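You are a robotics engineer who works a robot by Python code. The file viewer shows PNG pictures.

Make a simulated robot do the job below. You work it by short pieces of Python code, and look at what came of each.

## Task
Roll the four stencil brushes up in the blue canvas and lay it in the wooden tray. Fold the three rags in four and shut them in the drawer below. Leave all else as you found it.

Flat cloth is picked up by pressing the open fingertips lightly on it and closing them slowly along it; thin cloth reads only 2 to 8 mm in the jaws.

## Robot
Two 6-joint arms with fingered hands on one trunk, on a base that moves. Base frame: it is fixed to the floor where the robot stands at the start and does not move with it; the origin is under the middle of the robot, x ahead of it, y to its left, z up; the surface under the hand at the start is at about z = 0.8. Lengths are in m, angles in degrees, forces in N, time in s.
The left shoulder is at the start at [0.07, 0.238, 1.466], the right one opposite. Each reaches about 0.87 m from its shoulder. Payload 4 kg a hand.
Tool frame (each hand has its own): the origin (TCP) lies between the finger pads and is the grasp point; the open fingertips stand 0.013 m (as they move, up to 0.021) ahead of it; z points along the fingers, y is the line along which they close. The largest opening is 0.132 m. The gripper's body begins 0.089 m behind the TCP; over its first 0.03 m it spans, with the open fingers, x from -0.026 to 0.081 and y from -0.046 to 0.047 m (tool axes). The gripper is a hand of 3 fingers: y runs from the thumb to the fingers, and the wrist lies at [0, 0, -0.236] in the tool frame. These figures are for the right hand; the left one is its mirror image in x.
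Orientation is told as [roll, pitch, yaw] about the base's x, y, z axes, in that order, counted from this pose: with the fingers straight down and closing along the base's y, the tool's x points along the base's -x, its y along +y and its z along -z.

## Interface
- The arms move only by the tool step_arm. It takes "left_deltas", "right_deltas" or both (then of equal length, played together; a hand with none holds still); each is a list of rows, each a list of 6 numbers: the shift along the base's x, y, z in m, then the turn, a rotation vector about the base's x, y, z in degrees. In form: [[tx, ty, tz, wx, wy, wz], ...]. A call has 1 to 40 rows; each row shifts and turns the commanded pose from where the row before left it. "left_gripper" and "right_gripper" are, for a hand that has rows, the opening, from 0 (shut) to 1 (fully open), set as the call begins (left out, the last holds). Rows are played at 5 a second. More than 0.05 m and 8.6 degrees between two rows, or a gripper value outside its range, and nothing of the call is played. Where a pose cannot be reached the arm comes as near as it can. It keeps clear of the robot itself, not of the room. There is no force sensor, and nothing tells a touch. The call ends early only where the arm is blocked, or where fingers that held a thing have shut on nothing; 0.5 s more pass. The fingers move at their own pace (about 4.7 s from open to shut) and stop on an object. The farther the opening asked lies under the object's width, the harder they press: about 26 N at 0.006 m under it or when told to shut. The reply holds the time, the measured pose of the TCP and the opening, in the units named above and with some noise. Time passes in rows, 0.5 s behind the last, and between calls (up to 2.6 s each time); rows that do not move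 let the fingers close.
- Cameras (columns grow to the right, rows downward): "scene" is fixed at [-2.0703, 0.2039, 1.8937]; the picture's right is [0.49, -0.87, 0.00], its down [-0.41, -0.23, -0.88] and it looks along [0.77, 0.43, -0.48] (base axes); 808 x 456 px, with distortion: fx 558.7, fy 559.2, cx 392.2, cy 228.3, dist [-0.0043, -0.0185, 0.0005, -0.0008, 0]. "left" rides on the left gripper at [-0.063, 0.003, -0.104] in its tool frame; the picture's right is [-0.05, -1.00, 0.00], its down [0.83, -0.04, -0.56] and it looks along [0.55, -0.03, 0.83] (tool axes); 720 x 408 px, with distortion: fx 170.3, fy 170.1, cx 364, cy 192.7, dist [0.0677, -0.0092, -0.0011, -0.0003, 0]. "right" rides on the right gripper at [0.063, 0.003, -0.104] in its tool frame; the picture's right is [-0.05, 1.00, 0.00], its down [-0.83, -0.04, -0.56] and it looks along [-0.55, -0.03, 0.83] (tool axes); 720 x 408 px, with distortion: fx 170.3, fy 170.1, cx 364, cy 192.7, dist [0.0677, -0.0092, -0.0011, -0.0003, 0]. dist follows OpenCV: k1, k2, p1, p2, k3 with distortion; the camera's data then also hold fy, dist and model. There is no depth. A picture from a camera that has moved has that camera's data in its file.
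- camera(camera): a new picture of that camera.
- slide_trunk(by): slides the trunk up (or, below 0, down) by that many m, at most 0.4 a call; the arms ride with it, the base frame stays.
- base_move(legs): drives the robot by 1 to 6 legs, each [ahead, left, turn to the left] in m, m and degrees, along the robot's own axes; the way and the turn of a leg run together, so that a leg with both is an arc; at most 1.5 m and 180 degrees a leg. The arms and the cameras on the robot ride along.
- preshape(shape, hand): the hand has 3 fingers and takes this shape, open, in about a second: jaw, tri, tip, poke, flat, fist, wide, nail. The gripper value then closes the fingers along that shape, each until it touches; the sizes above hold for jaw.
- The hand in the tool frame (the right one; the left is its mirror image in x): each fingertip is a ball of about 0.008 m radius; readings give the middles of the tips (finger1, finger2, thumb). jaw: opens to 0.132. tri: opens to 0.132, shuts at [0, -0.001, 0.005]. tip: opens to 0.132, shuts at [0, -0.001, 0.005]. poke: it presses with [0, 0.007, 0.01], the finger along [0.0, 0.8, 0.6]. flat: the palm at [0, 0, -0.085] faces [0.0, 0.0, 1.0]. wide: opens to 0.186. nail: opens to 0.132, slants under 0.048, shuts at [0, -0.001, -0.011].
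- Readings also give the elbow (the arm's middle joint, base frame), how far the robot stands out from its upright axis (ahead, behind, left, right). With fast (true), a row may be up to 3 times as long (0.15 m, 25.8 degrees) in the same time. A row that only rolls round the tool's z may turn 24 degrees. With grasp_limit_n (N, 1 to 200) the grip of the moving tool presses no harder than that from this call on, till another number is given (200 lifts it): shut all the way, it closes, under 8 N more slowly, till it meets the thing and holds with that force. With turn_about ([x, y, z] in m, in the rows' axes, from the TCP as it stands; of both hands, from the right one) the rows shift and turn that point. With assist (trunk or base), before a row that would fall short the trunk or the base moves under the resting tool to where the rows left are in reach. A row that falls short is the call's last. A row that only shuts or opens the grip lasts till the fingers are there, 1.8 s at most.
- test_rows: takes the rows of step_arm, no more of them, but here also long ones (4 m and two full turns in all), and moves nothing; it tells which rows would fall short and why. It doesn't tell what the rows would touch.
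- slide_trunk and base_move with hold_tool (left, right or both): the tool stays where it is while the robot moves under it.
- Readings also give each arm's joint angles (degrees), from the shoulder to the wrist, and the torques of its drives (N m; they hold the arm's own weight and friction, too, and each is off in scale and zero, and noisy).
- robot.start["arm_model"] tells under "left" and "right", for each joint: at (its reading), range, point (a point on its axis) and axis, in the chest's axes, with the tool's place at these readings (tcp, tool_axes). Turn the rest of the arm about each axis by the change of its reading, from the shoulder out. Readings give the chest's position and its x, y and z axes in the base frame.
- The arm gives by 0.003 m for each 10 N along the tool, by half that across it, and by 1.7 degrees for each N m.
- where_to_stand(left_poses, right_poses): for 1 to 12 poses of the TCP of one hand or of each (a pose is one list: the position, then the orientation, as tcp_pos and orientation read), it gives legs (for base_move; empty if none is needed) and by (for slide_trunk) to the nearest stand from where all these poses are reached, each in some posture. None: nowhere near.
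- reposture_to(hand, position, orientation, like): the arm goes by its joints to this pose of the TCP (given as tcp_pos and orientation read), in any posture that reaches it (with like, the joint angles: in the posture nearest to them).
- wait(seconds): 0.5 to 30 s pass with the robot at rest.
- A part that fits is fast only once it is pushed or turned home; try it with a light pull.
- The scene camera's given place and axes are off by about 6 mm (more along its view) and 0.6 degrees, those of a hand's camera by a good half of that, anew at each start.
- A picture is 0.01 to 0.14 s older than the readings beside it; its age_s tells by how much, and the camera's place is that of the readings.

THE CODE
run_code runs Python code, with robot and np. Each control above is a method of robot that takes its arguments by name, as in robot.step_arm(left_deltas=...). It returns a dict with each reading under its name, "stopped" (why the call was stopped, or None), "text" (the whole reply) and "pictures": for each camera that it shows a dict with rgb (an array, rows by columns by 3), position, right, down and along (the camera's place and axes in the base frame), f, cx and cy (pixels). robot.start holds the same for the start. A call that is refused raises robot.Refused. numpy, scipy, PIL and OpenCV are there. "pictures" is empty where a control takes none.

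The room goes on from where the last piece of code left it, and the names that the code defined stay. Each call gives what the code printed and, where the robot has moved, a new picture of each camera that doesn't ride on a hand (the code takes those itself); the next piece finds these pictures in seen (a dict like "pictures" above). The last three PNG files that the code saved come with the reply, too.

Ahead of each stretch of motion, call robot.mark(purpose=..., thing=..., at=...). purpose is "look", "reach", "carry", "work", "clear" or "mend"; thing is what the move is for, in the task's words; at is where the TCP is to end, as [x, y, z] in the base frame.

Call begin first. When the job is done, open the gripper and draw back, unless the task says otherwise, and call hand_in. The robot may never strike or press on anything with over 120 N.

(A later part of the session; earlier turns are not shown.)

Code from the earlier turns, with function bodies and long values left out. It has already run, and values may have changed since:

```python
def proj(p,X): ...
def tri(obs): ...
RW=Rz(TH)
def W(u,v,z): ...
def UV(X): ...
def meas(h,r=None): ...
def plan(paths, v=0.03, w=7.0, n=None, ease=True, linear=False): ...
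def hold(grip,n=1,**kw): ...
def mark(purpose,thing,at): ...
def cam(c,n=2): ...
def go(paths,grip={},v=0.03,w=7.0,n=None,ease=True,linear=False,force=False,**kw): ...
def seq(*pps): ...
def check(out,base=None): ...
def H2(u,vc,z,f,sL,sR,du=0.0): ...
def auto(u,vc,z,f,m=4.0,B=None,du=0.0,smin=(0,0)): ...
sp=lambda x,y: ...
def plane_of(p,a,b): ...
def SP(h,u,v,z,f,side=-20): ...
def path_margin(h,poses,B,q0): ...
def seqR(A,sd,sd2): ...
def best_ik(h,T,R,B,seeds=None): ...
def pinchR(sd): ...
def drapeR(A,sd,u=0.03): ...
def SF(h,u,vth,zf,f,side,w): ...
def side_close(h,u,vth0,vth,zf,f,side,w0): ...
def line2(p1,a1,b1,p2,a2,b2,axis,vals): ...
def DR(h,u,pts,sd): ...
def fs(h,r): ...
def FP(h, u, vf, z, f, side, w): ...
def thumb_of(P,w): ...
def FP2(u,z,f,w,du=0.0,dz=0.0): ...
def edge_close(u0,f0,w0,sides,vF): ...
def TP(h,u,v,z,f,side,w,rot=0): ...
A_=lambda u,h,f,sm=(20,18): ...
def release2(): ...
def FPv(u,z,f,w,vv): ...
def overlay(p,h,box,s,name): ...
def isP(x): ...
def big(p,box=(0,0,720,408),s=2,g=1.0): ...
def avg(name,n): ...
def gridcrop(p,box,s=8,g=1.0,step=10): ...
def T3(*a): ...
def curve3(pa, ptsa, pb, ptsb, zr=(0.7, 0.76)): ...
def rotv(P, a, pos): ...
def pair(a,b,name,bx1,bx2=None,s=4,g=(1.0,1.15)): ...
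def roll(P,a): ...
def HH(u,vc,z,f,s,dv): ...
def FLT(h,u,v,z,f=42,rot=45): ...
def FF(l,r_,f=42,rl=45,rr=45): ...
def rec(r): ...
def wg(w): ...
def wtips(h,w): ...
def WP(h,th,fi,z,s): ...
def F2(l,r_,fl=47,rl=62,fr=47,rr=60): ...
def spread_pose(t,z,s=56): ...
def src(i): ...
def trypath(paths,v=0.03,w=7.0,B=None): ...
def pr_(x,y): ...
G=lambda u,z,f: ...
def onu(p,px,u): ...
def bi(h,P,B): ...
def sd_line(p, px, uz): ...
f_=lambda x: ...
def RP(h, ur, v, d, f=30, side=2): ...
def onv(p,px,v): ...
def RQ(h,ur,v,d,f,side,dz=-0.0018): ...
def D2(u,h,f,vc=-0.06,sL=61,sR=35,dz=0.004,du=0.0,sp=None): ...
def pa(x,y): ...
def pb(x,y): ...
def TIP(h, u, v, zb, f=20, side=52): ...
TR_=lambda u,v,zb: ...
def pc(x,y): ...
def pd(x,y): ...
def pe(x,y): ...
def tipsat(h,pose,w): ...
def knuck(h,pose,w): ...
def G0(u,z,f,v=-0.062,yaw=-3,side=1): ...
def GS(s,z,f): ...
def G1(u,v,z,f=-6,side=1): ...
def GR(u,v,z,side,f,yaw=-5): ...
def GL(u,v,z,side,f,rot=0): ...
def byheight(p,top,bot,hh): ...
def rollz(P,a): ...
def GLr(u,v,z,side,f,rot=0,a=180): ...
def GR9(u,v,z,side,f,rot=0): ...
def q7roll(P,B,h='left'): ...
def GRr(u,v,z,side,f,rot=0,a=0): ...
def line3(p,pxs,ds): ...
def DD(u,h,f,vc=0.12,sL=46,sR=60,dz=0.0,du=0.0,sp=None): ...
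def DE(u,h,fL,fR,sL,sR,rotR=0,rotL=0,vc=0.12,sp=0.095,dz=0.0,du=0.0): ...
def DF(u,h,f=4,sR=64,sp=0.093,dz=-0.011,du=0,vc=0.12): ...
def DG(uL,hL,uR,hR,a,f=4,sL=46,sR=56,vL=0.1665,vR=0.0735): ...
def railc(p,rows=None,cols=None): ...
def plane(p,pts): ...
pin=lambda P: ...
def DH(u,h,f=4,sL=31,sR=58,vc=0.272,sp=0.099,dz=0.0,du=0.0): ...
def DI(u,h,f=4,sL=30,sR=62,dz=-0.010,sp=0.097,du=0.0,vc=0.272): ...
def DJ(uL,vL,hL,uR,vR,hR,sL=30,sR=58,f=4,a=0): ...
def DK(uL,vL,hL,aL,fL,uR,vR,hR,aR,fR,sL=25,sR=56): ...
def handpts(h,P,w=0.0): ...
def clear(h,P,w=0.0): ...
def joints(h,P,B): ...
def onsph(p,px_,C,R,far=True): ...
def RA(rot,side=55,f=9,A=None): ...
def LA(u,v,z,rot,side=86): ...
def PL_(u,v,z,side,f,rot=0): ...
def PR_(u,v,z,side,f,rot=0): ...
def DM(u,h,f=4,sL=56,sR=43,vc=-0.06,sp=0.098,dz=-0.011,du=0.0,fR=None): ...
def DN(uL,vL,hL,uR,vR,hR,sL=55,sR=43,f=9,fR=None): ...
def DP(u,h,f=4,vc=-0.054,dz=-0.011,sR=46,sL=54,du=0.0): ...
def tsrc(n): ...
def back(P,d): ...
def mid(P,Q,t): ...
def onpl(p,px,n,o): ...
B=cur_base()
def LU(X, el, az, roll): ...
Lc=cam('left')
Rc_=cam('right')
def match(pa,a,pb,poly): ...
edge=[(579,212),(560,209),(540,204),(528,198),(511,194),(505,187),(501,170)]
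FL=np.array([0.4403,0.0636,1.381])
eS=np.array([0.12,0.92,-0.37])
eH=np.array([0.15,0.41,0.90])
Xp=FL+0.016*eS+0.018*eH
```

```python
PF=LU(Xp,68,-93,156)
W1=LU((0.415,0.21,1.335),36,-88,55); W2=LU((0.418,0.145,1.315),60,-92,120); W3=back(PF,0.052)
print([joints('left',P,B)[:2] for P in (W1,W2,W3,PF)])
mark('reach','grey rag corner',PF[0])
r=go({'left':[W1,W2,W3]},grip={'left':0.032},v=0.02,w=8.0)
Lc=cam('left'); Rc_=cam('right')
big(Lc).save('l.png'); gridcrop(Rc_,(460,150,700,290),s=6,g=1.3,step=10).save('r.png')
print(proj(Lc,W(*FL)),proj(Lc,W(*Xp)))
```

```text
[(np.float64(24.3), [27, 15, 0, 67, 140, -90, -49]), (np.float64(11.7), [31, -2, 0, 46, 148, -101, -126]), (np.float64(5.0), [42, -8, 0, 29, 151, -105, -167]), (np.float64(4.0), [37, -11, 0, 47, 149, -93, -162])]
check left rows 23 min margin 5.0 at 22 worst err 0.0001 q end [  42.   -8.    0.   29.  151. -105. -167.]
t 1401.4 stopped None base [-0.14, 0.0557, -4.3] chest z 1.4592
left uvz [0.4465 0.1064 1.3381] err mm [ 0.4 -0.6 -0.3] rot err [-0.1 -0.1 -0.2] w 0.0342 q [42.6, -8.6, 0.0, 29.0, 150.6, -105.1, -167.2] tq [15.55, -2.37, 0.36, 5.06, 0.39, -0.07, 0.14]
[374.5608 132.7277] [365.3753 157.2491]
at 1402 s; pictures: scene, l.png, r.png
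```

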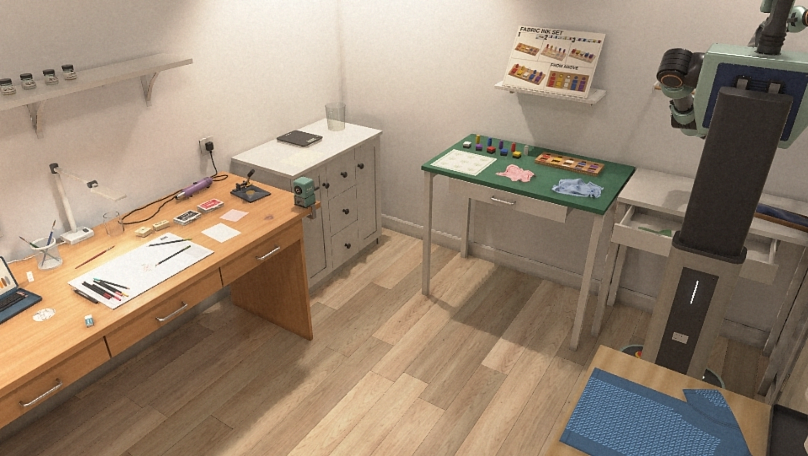

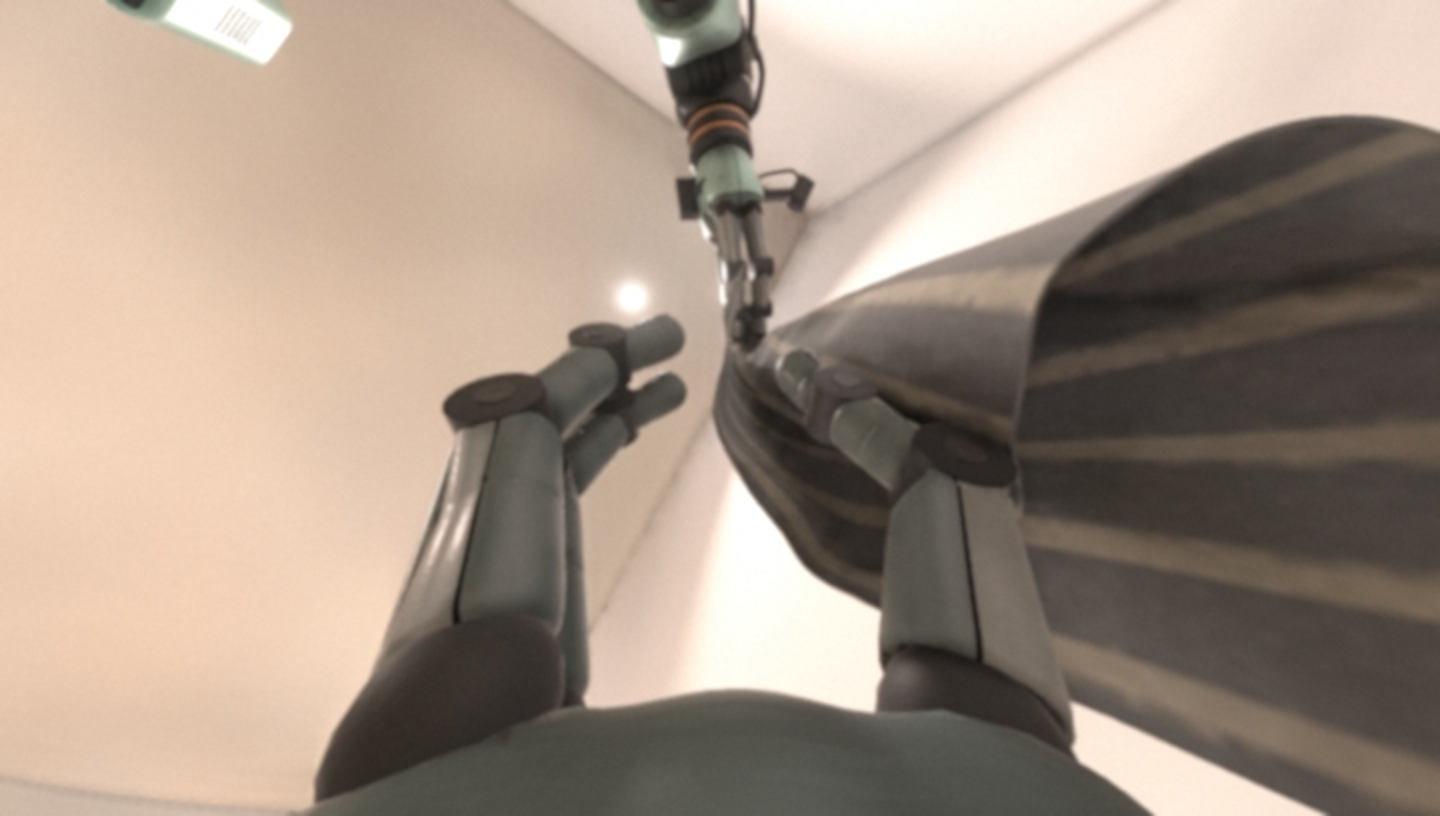

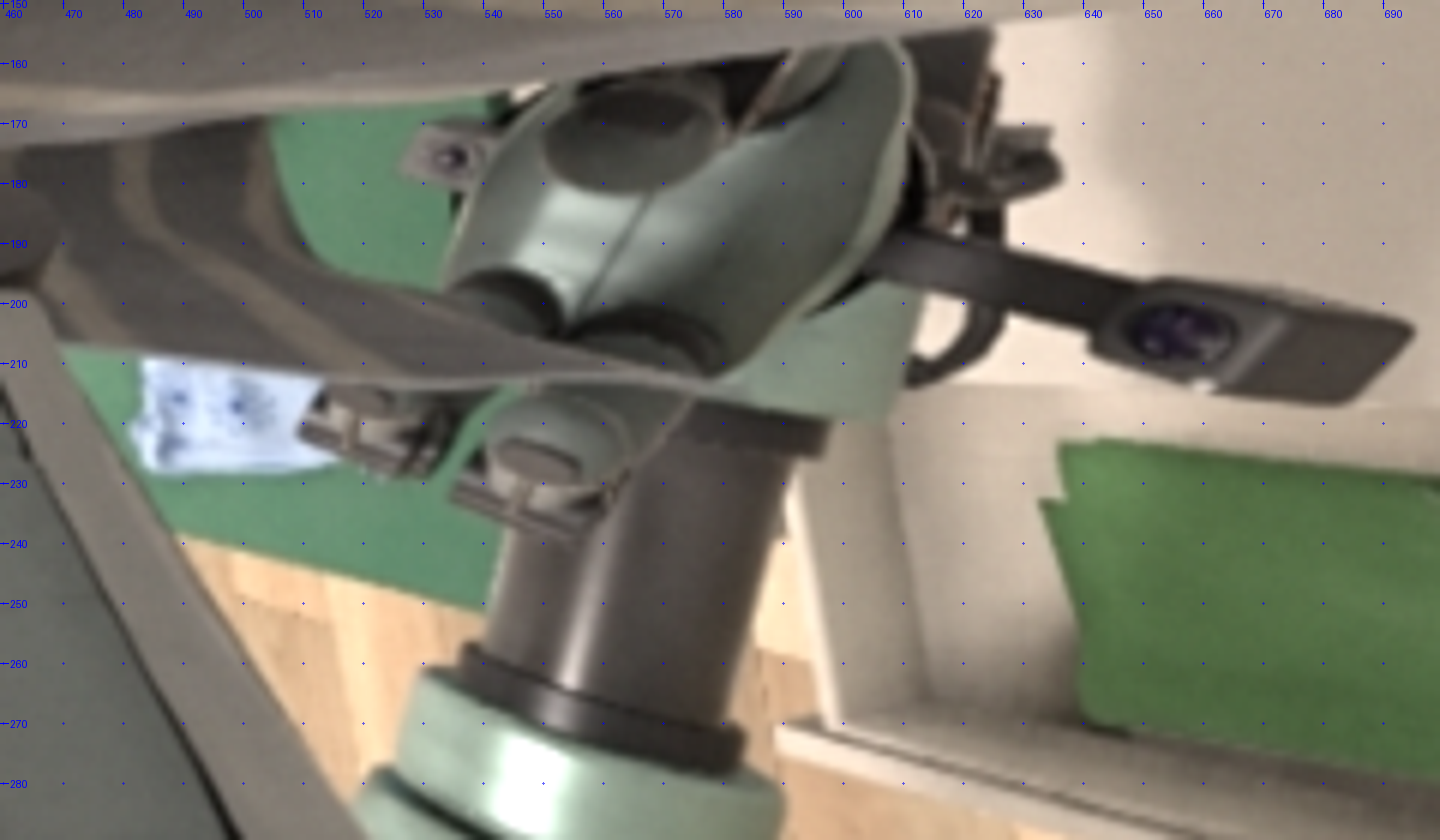

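```python
gridcrop(Lc,(320,100,440,260),s=6,g=1.1,step=10).save('l.png')
```

```text
at 1402 s; pictures: l.png
```

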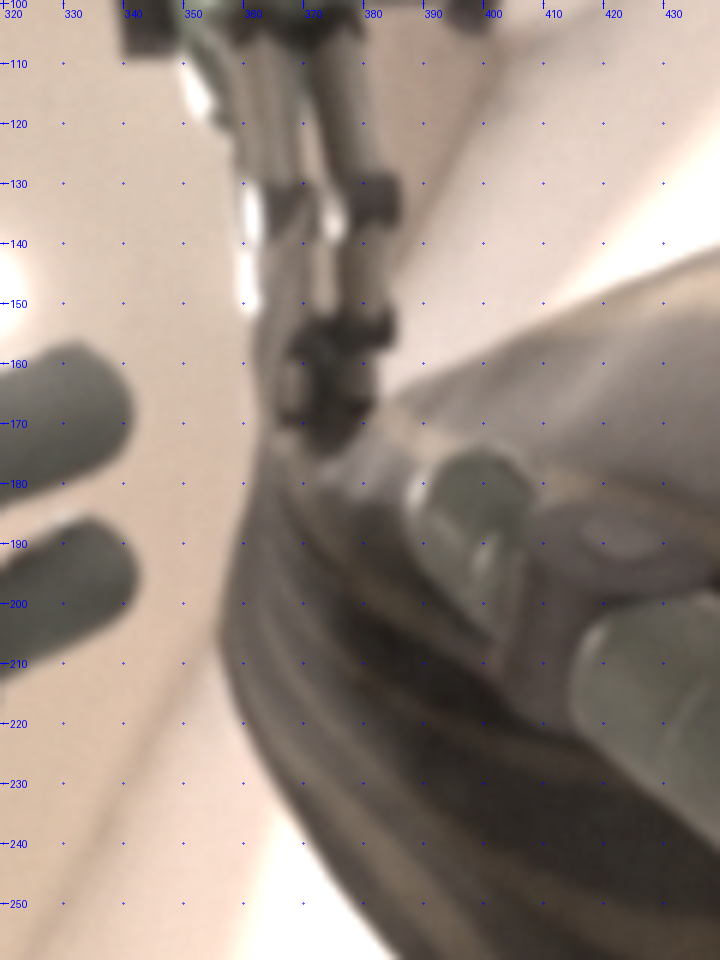

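```python
PF=LU(Xp+[-0.002,0,0],68,-93,156)
mark('reach','grey rag corner',PF[0])
r=go({'left':[PF]},grip={'left':0.028},v=0.011)
Lc=cam('left'); Rc_=cam('right')
gridcrop(Lc,(300,100,460,260),s=6,g=1.1,step=10).save('l.png'); gridcrop(Rc_,(460,150,640,270),s=8,g=1.3,step=10).save('r.png')
print(proj(Lc,W(*FL)),proj(Lc,W(*Xp)),proj(Rc_,pin(meas('left'))))
```

```text
check left rows 7 min margin 3.8 at 6 worst err 0.0000 q end [  37.  -11.    0.   48.  149.  -93. -162.]
t 1404.1 stopped None base [-0.14, 0.0557, -4.3] chest z 1.4592
left uvz [0.4431 0.0872 1.3868] err mm [ 0.1 -0.4  0.2] rot err [-0.1 -0.1 -0.2] w 0.0294 q [36.9, -11.5, 0.0, 47.5, 148.9, -93.1, -162.0] tq [15.99, -2.59, 0.32, 5.11, 0.47, -0.15, 0.06]
[380.1154 155.0379] [367.2049 185.0307] [531.5116 208.7416]
at 1404 s; pictures: scene, l.png, r.png
```

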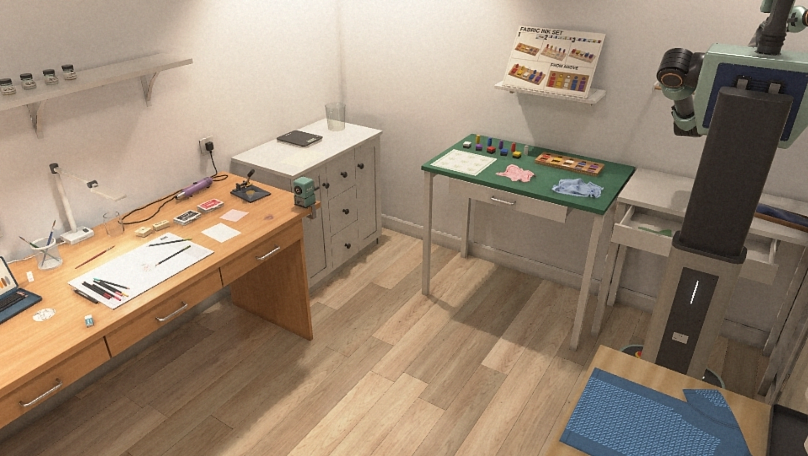

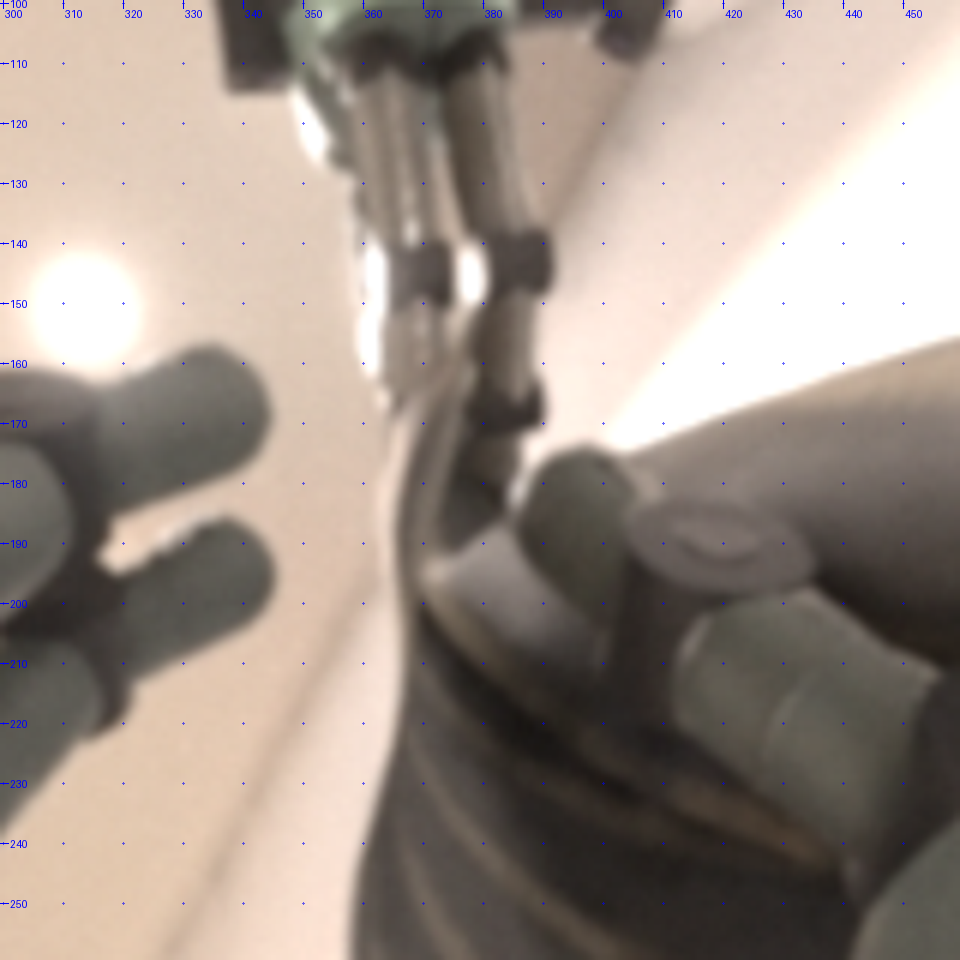

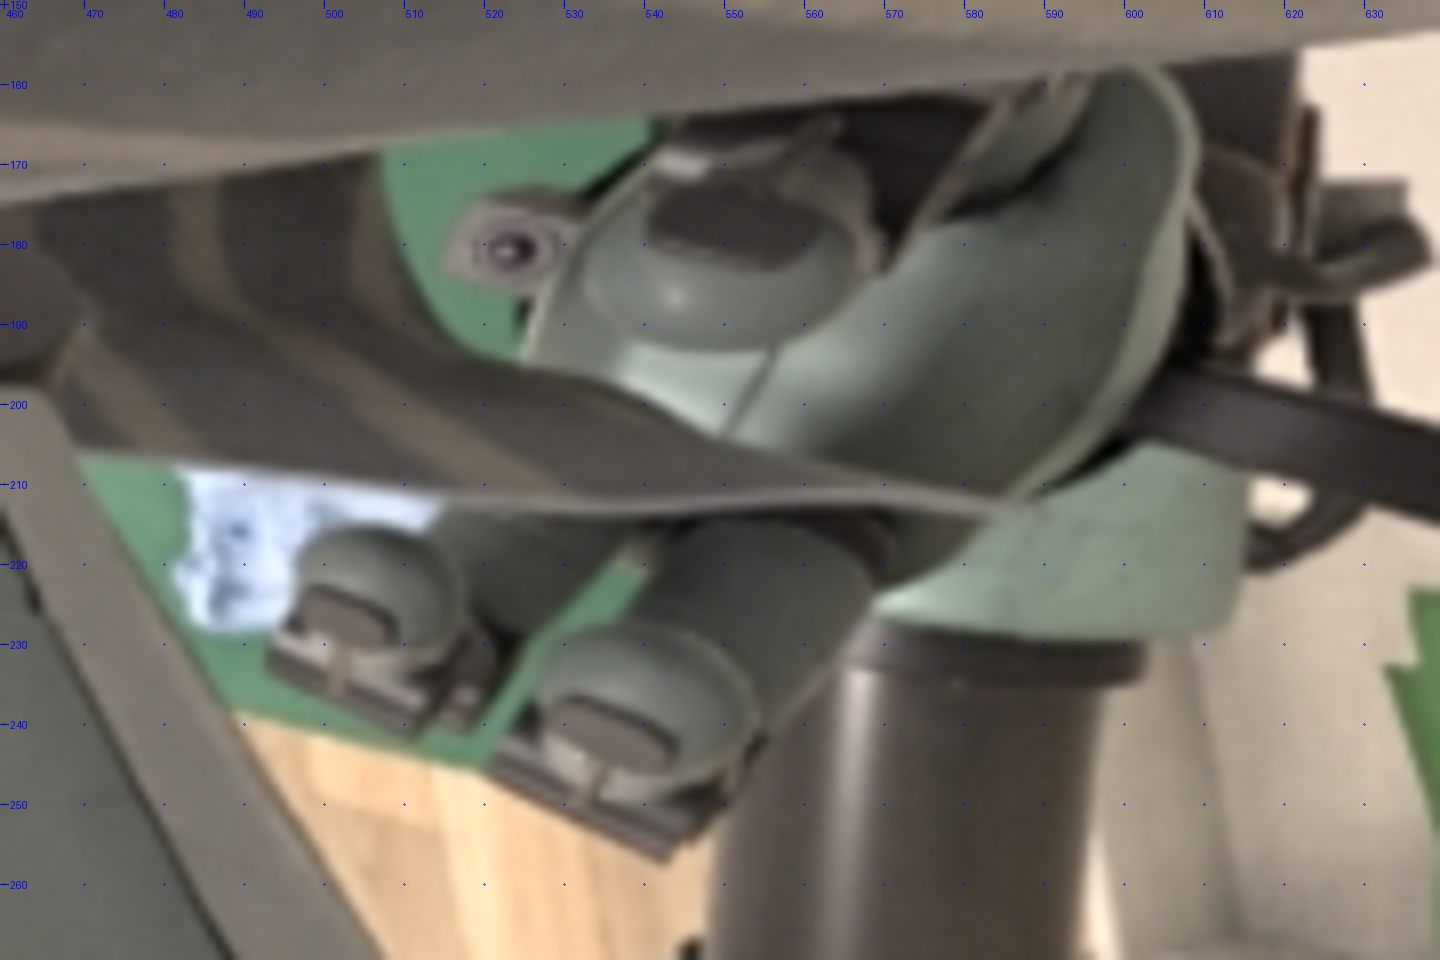

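```python
Pm=meas('left'); X,e=T3((Lc,(379,151)),(Rc_,(590,213))); d=W(*X)-pin(Pm)
print(X,e,'pinch from corner along side',-(d@RW)@eS,'along hem',-(d@RW)@eH)
if 0.010<-(d@RW)@eS<0.028 and 0.009<-(d@RW)@eH<0.03:
    r=hold({'left':0.0},n=4,grasp_limit_n=14)
    Lc=cam('left'); Rc_=cam('right')
    gridcrop(Lc,(300,100,460,260),s=6,g=1.1,step=10).save('l.png'); gridcrop(Rc_,(460,150,640,270),s=8,g=1.3,step=10).save('r.png')
```

```text
[0.4371 0.0629 1.3713] [[1.3, 0.7], [-0.1, 1.2]] pinch from corner along side 0.013869278490494253 along hem 0.02819503584891216
t 1407.8 stopped None base [-0.14, 0.0557, -4.3] chest z 1.4592
left uvz [0.4429 0.0869 1.3866] err mm [-0.1 -0.7 -0. ] rot err [-0.1 -0.1 -0.2] w 0.0 q [36.9, -11.5, 0.0, 47.6, 148.8, -93.2, -162.0] tq [15.52, -3.02, 0.37, 5.39, 0.42, -0.09, 0.09]
at 1408 s; pictures: scene, l.png, r.png
```

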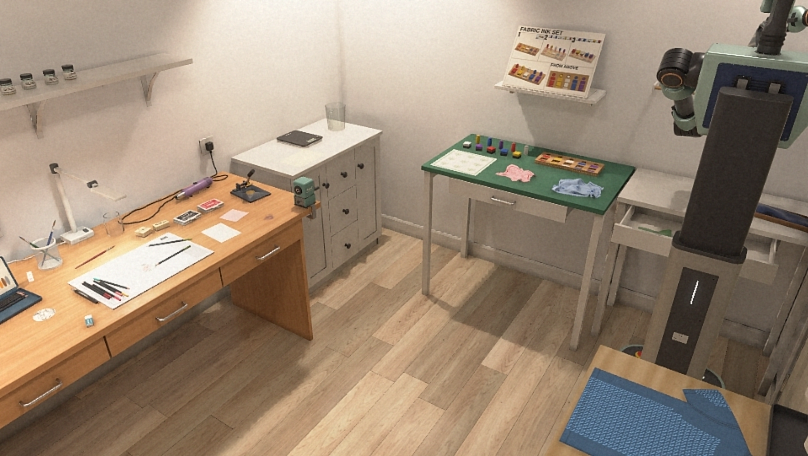

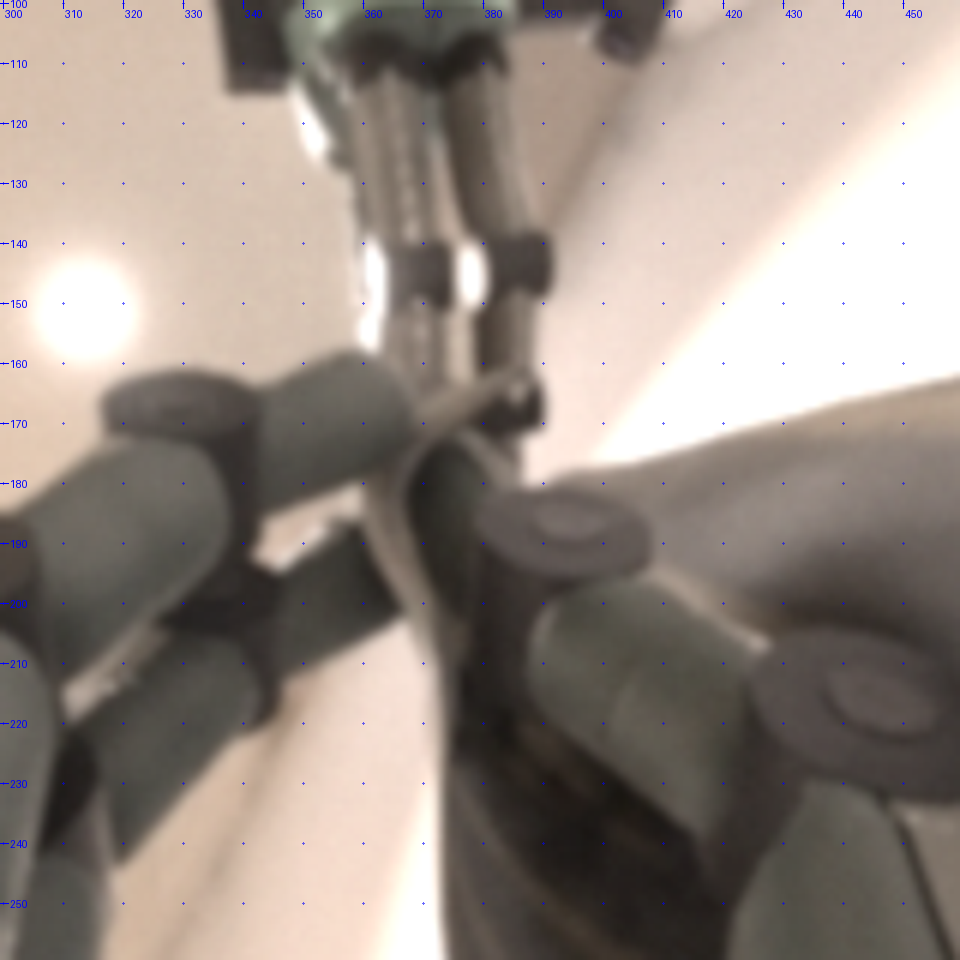

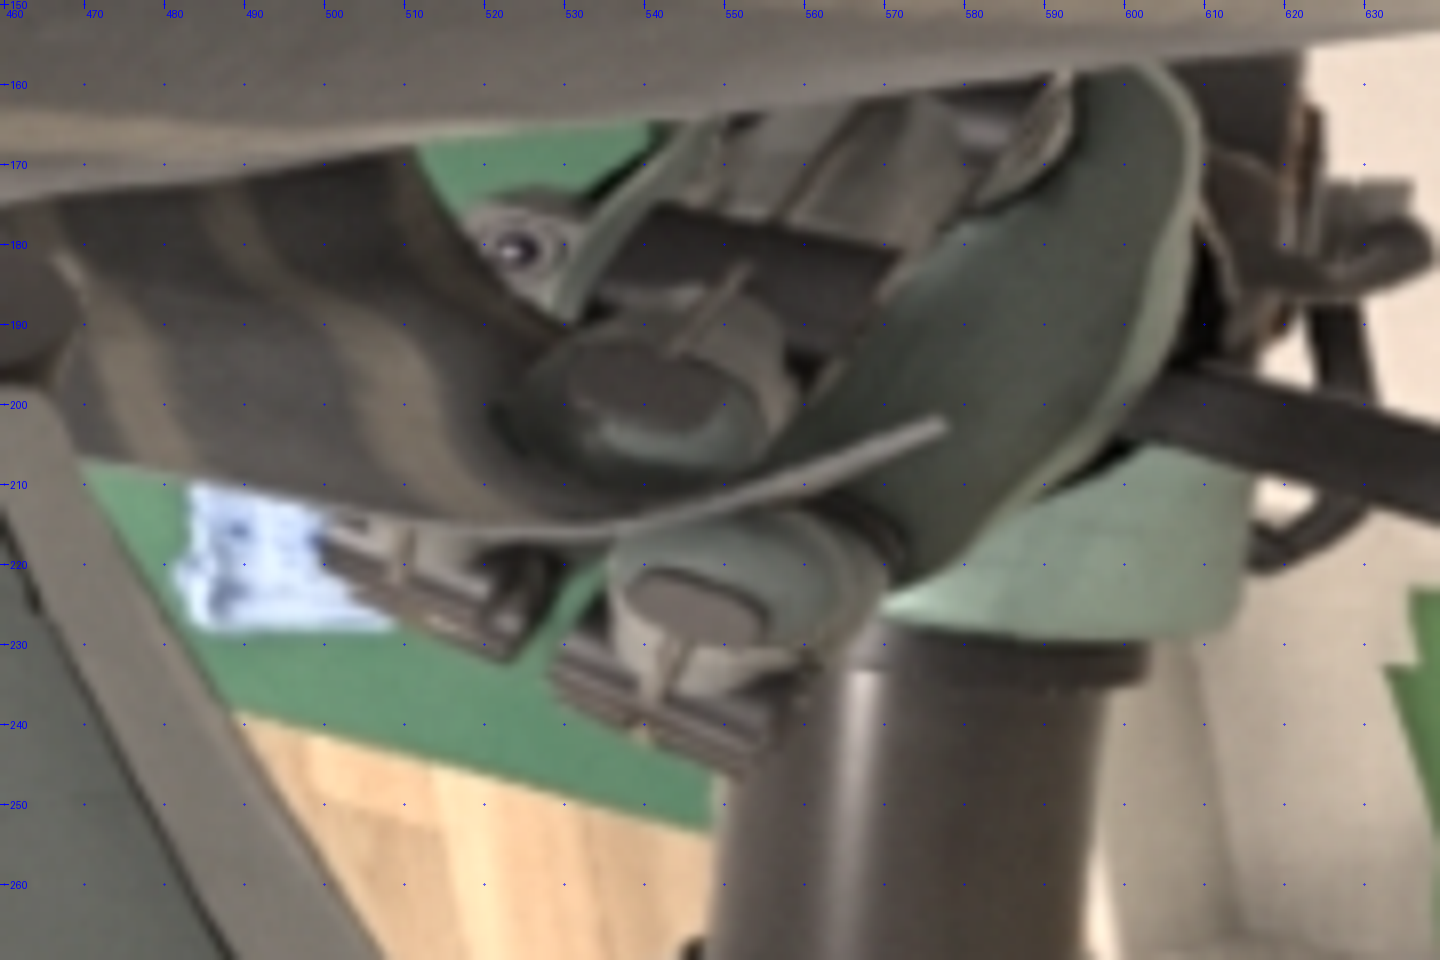

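```python
Rs=[rollz(PR_(0.495,0.045,1.515,44,61),108),rollz(PR_(0.505,-0.02,1.482,31,58),54),PR_(0.512,-0.085,1.465,18,58)]
Ls=[LU((0.428,0.10,1.397),58,-88,104),LU((0.445,0.105,1.418),42,-77,50),LU((0.495,0.088,1.46),24,-66,0)]
for P in Rs: print(joints('right',P,B))
for P in Ls: print(joints('left',P,B))
paths={'right':Rs,'left':Ls}; out=plan(paths,0.02,8.0); check(out)
print([round(float(np.linalg.norm(pin(a)-pin(b))),3) for a,b in zip(out['left'],out['right'])])
mark('work','grey rag',Rs[-1][0])
r=go(paths,v=0.02,w=8.0)
Lc=cam('left'); Rc_=cam('right')
big(Lc).save('l.png'); big(Rc_,g=1.1).save('r.png')
```

```text
(np.float64(6.5), [57, -15, 0, 103, 30, -98, 111], np.float64(-0.193), np.float64(-0.084))
(np.float64(10.1), [55, -11, 0, 107, 21, -103, 58], np.float64(-0.193), np.float64(-0.116))
(np.float64(9.4), [53, -8, 0, 111, 10, -106, 2], np.float64(-0.193), np.float64(-0.123))
(np.float64(6.0), [29, -7, 0, 66, 142, -83, -105], np.float64(0.199), np.float64(0.282))
(np.float64(11.3), [26, 0, 0, 82, 128, -68, -44], np.float64(0.213), np.float64(0.282))
(np.float64(15.0), [33, 1, 0, 91, 100, -58, 27], np.float64(0.213), np.float64(0.29))
check right rows 22 min margin 5.0 at 0 worst err 0.0001 q end [  53.   -8.    0.  111.   10. -106.    2.]
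check left rows 22 min margin 3.6 at 1 worst err 0.0000 q end [ 33.   1.   0.  91. 100. -58.  27.]
[0.155, 0.154, 0.152, 0.15, 0.149, 0.148, 0.147, 0.146, 0.145, 0.144, 0.145, 0.147, 0.149, 0.153, 0.156, 0.159, 0.162, 0.164, 0.167, 0.17, 0.173, 0.174]
check right rows 22 min margin 5.0 at 0 worst err 0.0001 q end [  53.   -8.    0.  111.   10. -106.    2.]
check left rows 22 min margin 3.6 at 1 worst err 0.0000 q end [ 33.   1.   0.  91. 100. -58.  27.]
t 1413.8 stopped None base [-0.14, 0.0557, -4.3] chest z 1.4592
right uvz [ 0.5074 -0.0868  1.4671] err mm [-0.5 -0.3 -0.4] rot err [ 0.2  0.  -0.2] w 0.0 q [53.2, -7.3, 0.0, 111.1, 10.9, -105.9, 2.7] tq [15.95, -1.27, -0.16, 3.49, 0.07, 0.87, -0.03]
left uvz [0.4926 0.0917 1.4584] err mm [-0.5 -0.5  0.4] rot err [ 0. -0.  0.] w 0.0 q [33.4, 0.5, 0.0, 91.5, 98.8, -57.6, 27.2] tq [14.69, -0.16, 0.35, 5.24, 0.69, 0.3, 0.1]
at 1414 s; pictures: scene, l.png, r.png
```

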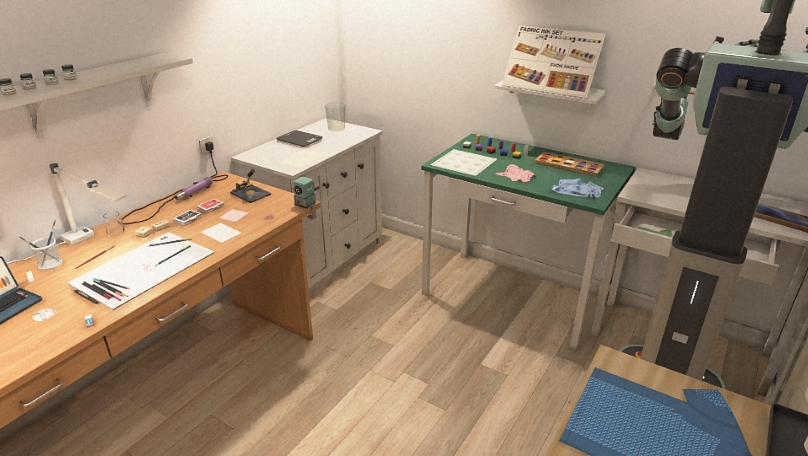

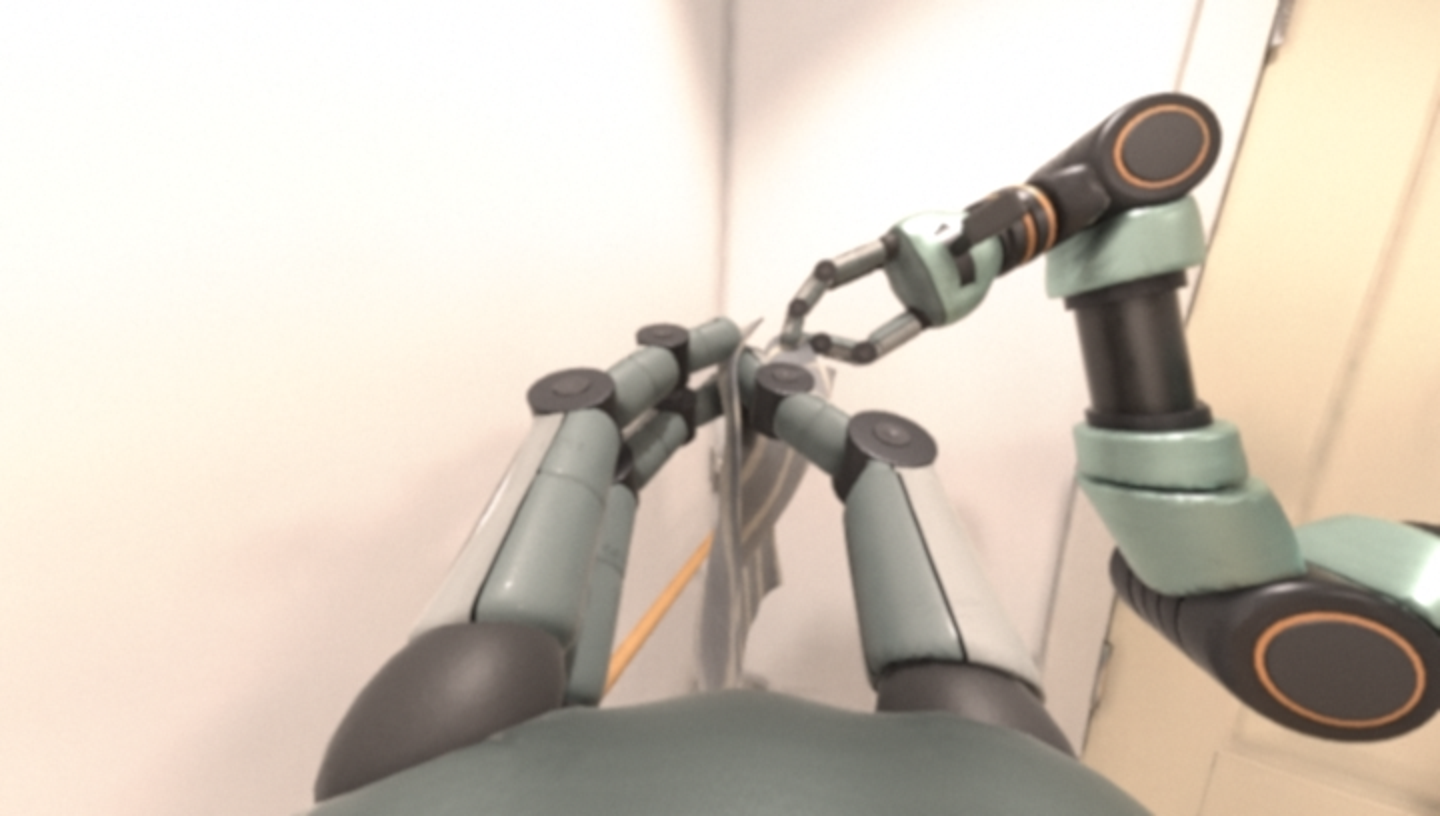

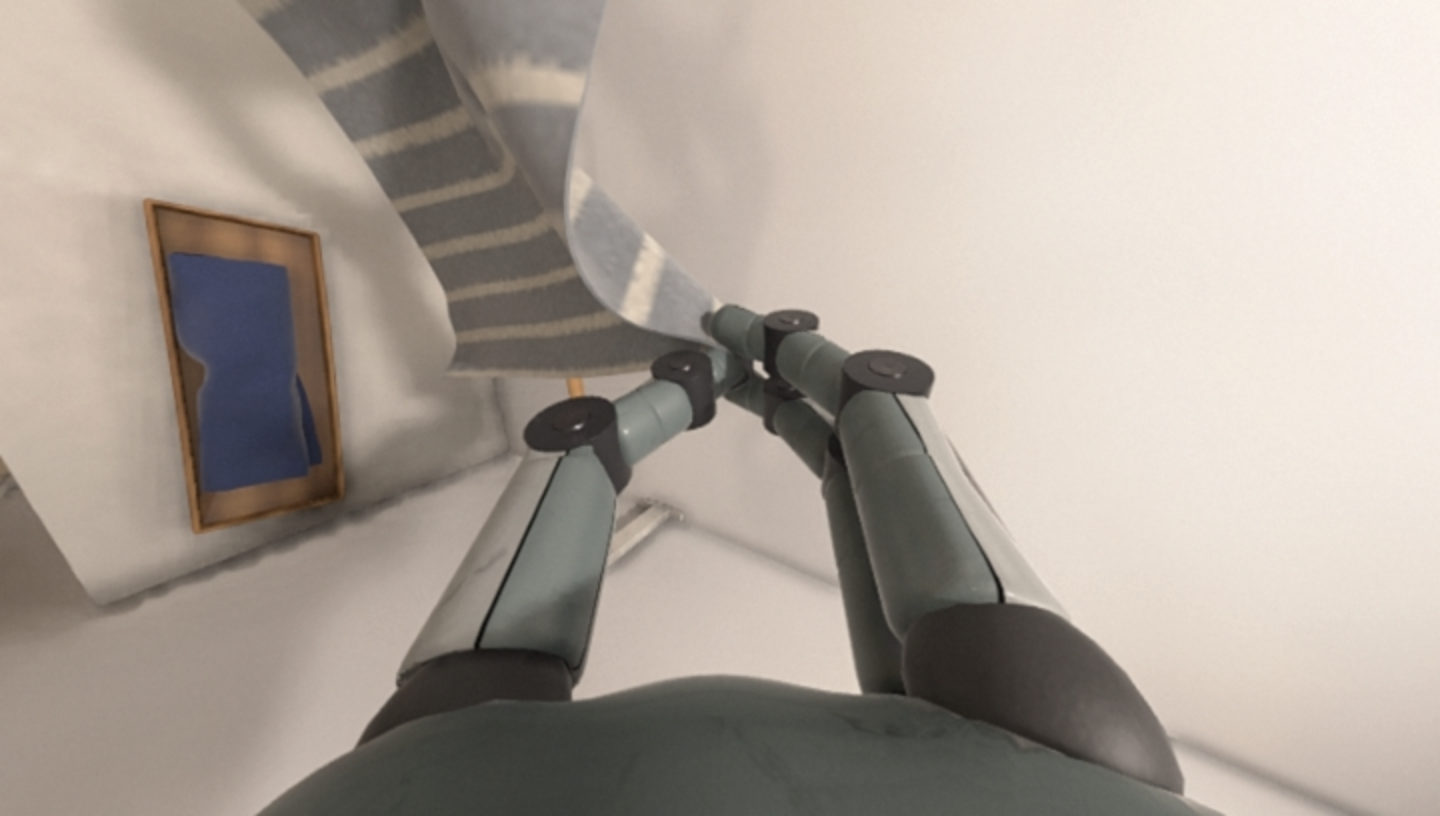

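```python
gridcrop(Lc,(330,150,430,360),s=5,g=1.0,step=10).save('l.png'); gridcrop(Rc_,(180,0,380,220),s=5,g=1.2,step=10).save('r.png')
print('BR',T3((Lc,(389,292)),(Rc_,(222,187))))
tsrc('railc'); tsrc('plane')
def HR(u,z,f,vR=-0.21,sp=0.195,sR=10,el=20,az=-52,roll=0):
    return {'right':PR_(u,vR,z,sR,f),'left':LU((u,vR+sp,z),el,az,roll)}
for a in [(0.56,1.50,62,dict(el=22,az=-60)),(0.645,1.505,66,dict(el=22,az=-55)),(0.64,1.42,62,dict(el=18,az=-55)),(0.62,1.355,60,dict(el=15,az=-55)),(0.53,1.33,75,dict(el=10,az=-70,roll=35)),(0.48,1.25,90,dict(el=0,az=-80,roll=70)),(0.49,1.17,100,dict(el=0,az=-80,roll=100)),(0.54,1.12,110,dict(el=0,az=-65,roll=120))]:
    pp=HR(a[0],a[1],a[2],**a[3]); print(a[:3],joints('right',pp['right'],B),joints('left',pp['left'],B), (pp['left'][1][:,0]@RW).round(2))
```

```text
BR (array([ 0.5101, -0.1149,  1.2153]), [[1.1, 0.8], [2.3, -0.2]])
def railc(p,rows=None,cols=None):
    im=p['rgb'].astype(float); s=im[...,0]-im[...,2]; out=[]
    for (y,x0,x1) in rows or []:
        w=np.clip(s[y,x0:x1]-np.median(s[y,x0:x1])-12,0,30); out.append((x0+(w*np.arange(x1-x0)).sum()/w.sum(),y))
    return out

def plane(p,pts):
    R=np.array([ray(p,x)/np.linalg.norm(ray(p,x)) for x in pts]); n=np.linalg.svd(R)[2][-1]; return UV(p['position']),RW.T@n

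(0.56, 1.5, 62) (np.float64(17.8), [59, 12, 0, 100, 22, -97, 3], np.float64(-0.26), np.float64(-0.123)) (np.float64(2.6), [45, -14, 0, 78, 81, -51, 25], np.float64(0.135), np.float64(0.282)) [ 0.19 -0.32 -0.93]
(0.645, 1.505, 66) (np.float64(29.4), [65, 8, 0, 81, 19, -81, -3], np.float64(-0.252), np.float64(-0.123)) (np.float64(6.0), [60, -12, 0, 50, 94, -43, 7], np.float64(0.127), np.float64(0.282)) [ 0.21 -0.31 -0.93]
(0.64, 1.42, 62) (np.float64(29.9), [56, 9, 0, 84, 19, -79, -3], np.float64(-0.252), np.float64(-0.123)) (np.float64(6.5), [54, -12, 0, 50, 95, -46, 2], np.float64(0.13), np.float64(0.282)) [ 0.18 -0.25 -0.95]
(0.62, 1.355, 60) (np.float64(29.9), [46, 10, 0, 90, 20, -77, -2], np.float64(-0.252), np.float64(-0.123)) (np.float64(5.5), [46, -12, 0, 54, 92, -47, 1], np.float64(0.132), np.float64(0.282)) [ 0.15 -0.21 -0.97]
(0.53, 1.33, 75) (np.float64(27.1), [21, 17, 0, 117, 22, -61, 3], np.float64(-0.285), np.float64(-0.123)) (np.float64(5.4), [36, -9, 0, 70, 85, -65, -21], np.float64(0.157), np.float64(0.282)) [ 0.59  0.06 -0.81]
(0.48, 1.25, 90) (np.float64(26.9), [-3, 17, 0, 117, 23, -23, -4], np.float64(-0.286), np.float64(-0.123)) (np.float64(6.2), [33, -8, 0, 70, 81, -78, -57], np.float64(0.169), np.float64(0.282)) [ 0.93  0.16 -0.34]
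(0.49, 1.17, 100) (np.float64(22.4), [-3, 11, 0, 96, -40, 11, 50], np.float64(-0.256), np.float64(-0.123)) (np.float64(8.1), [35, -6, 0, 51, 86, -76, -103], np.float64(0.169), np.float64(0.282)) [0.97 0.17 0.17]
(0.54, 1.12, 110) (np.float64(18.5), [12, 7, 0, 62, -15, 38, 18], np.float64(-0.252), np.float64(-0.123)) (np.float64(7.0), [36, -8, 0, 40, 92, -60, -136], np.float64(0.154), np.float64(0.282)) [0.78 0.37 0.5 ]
at 1414 s; pictures: l.png, r.png
```

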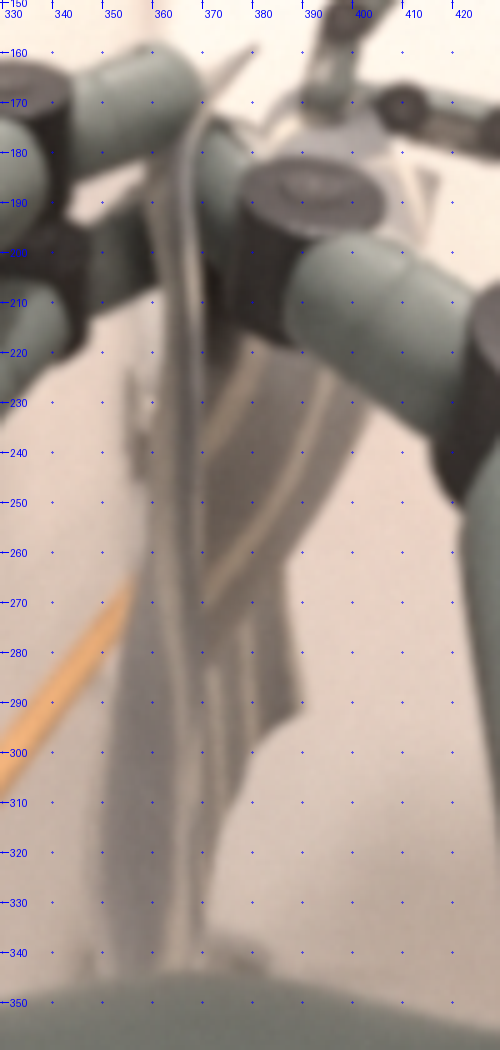

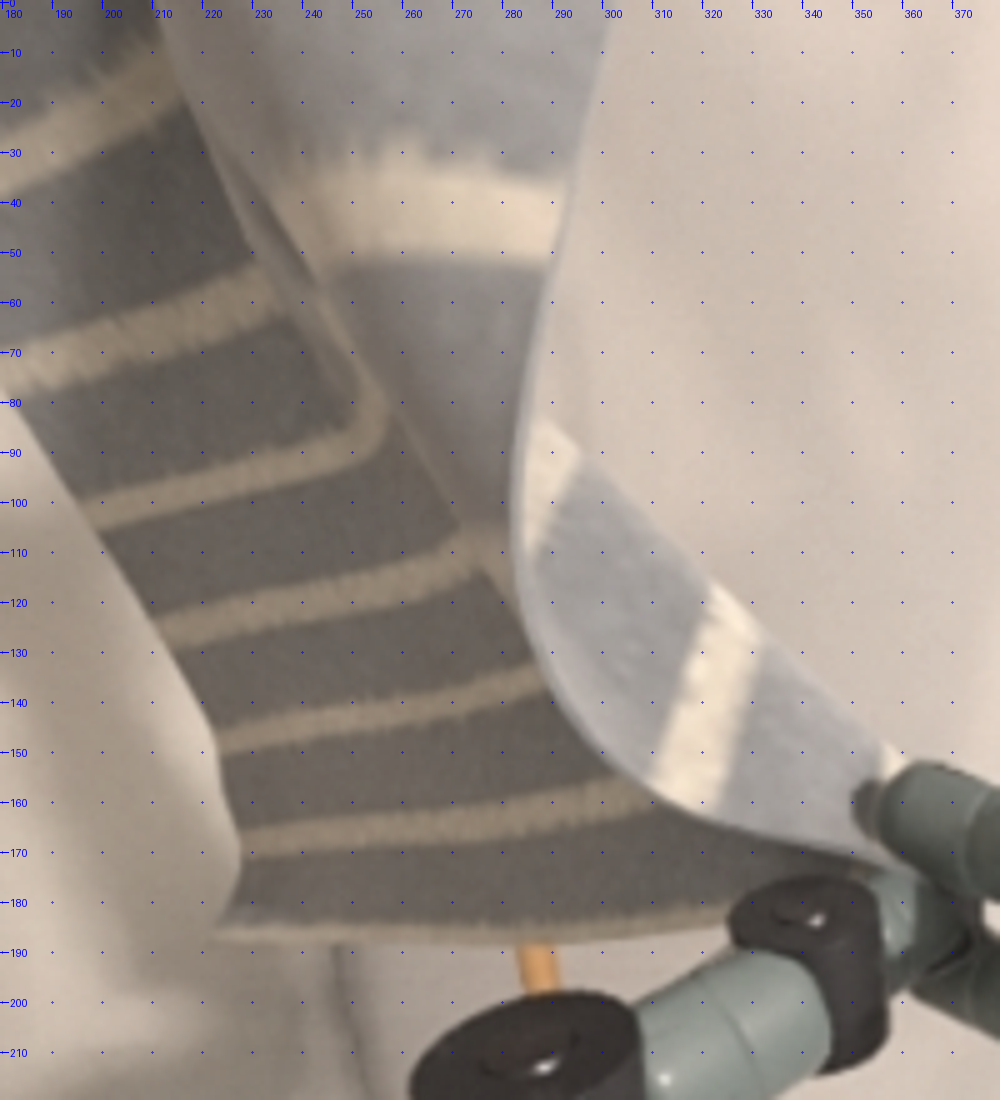

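```python
A1=HR(0.565,1.505,62,vR=-0.165,sp=0.192,sR=12,el=24,az=-66)
A2=HR(0.642,1.512,66,vR=-0.208,sp=0.196,sR=8,el=24,az=-58)
paths=seq(A1,A2); print(trypath(paths,v=0.018))
mark('carry','grey rag',A2['right'][0])
r=go(paths,v=0.018)
Lc=cam('left'); Rc_=cam('right')
big(Lc).save('l.png'); big(Rc_,g=1.1).save('r.png')
```

```text
check right rows 13 min margin 9.5 at 0 worst err 0.0001 q end [ 66.   7.   0.  82.  15. -82.  -2.]
check left rows 13 min margin 7.0 at 12 worst err 0.0000 q end [ 62. -11.   0.  46. 100. -47.   3.]
True
check right rows 13 min margin 9.5 at 0 worst err 0.0001 q end [ 66.   7.   0.  82.  15. -82.  -2.]
check left rows 13 min margin 7.0 at 12 worst err 0.0000 q end [ 62. -11.   0.  46. 100. -47.   3.]
t 1417.8 stopped None base [-0.14, 0.0557, -4.3] chest z 1.4592
right uvz [ 0.6373 -0.2088  1.5135] err mm [-0.1 -0.1 -0.5] rot err [ 0.2  0.  -0.1] w 0.0 q [66.1, 7.5, 0.0, 82.4, 15.4, -82.5, -1.8] tq [19.13, 0.95, -0.18, 5.4, 0.02, 0.86, 0.06]
left uvz [ 0.6398 -0.0094  1.5104] err mm [ 0.2 -1.2  0.4] rot err [-0.1  0.2 -0.1] w 0.0 q [62.4, -11.5, 0.0, 46.7, 99.6, -46.2, 4.4] tq [19.44, -1.24, 0.34, 6.14, 0.61, 0.03, 0.14]
at 1418 s; pictures: scene, l.png, r.png
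```

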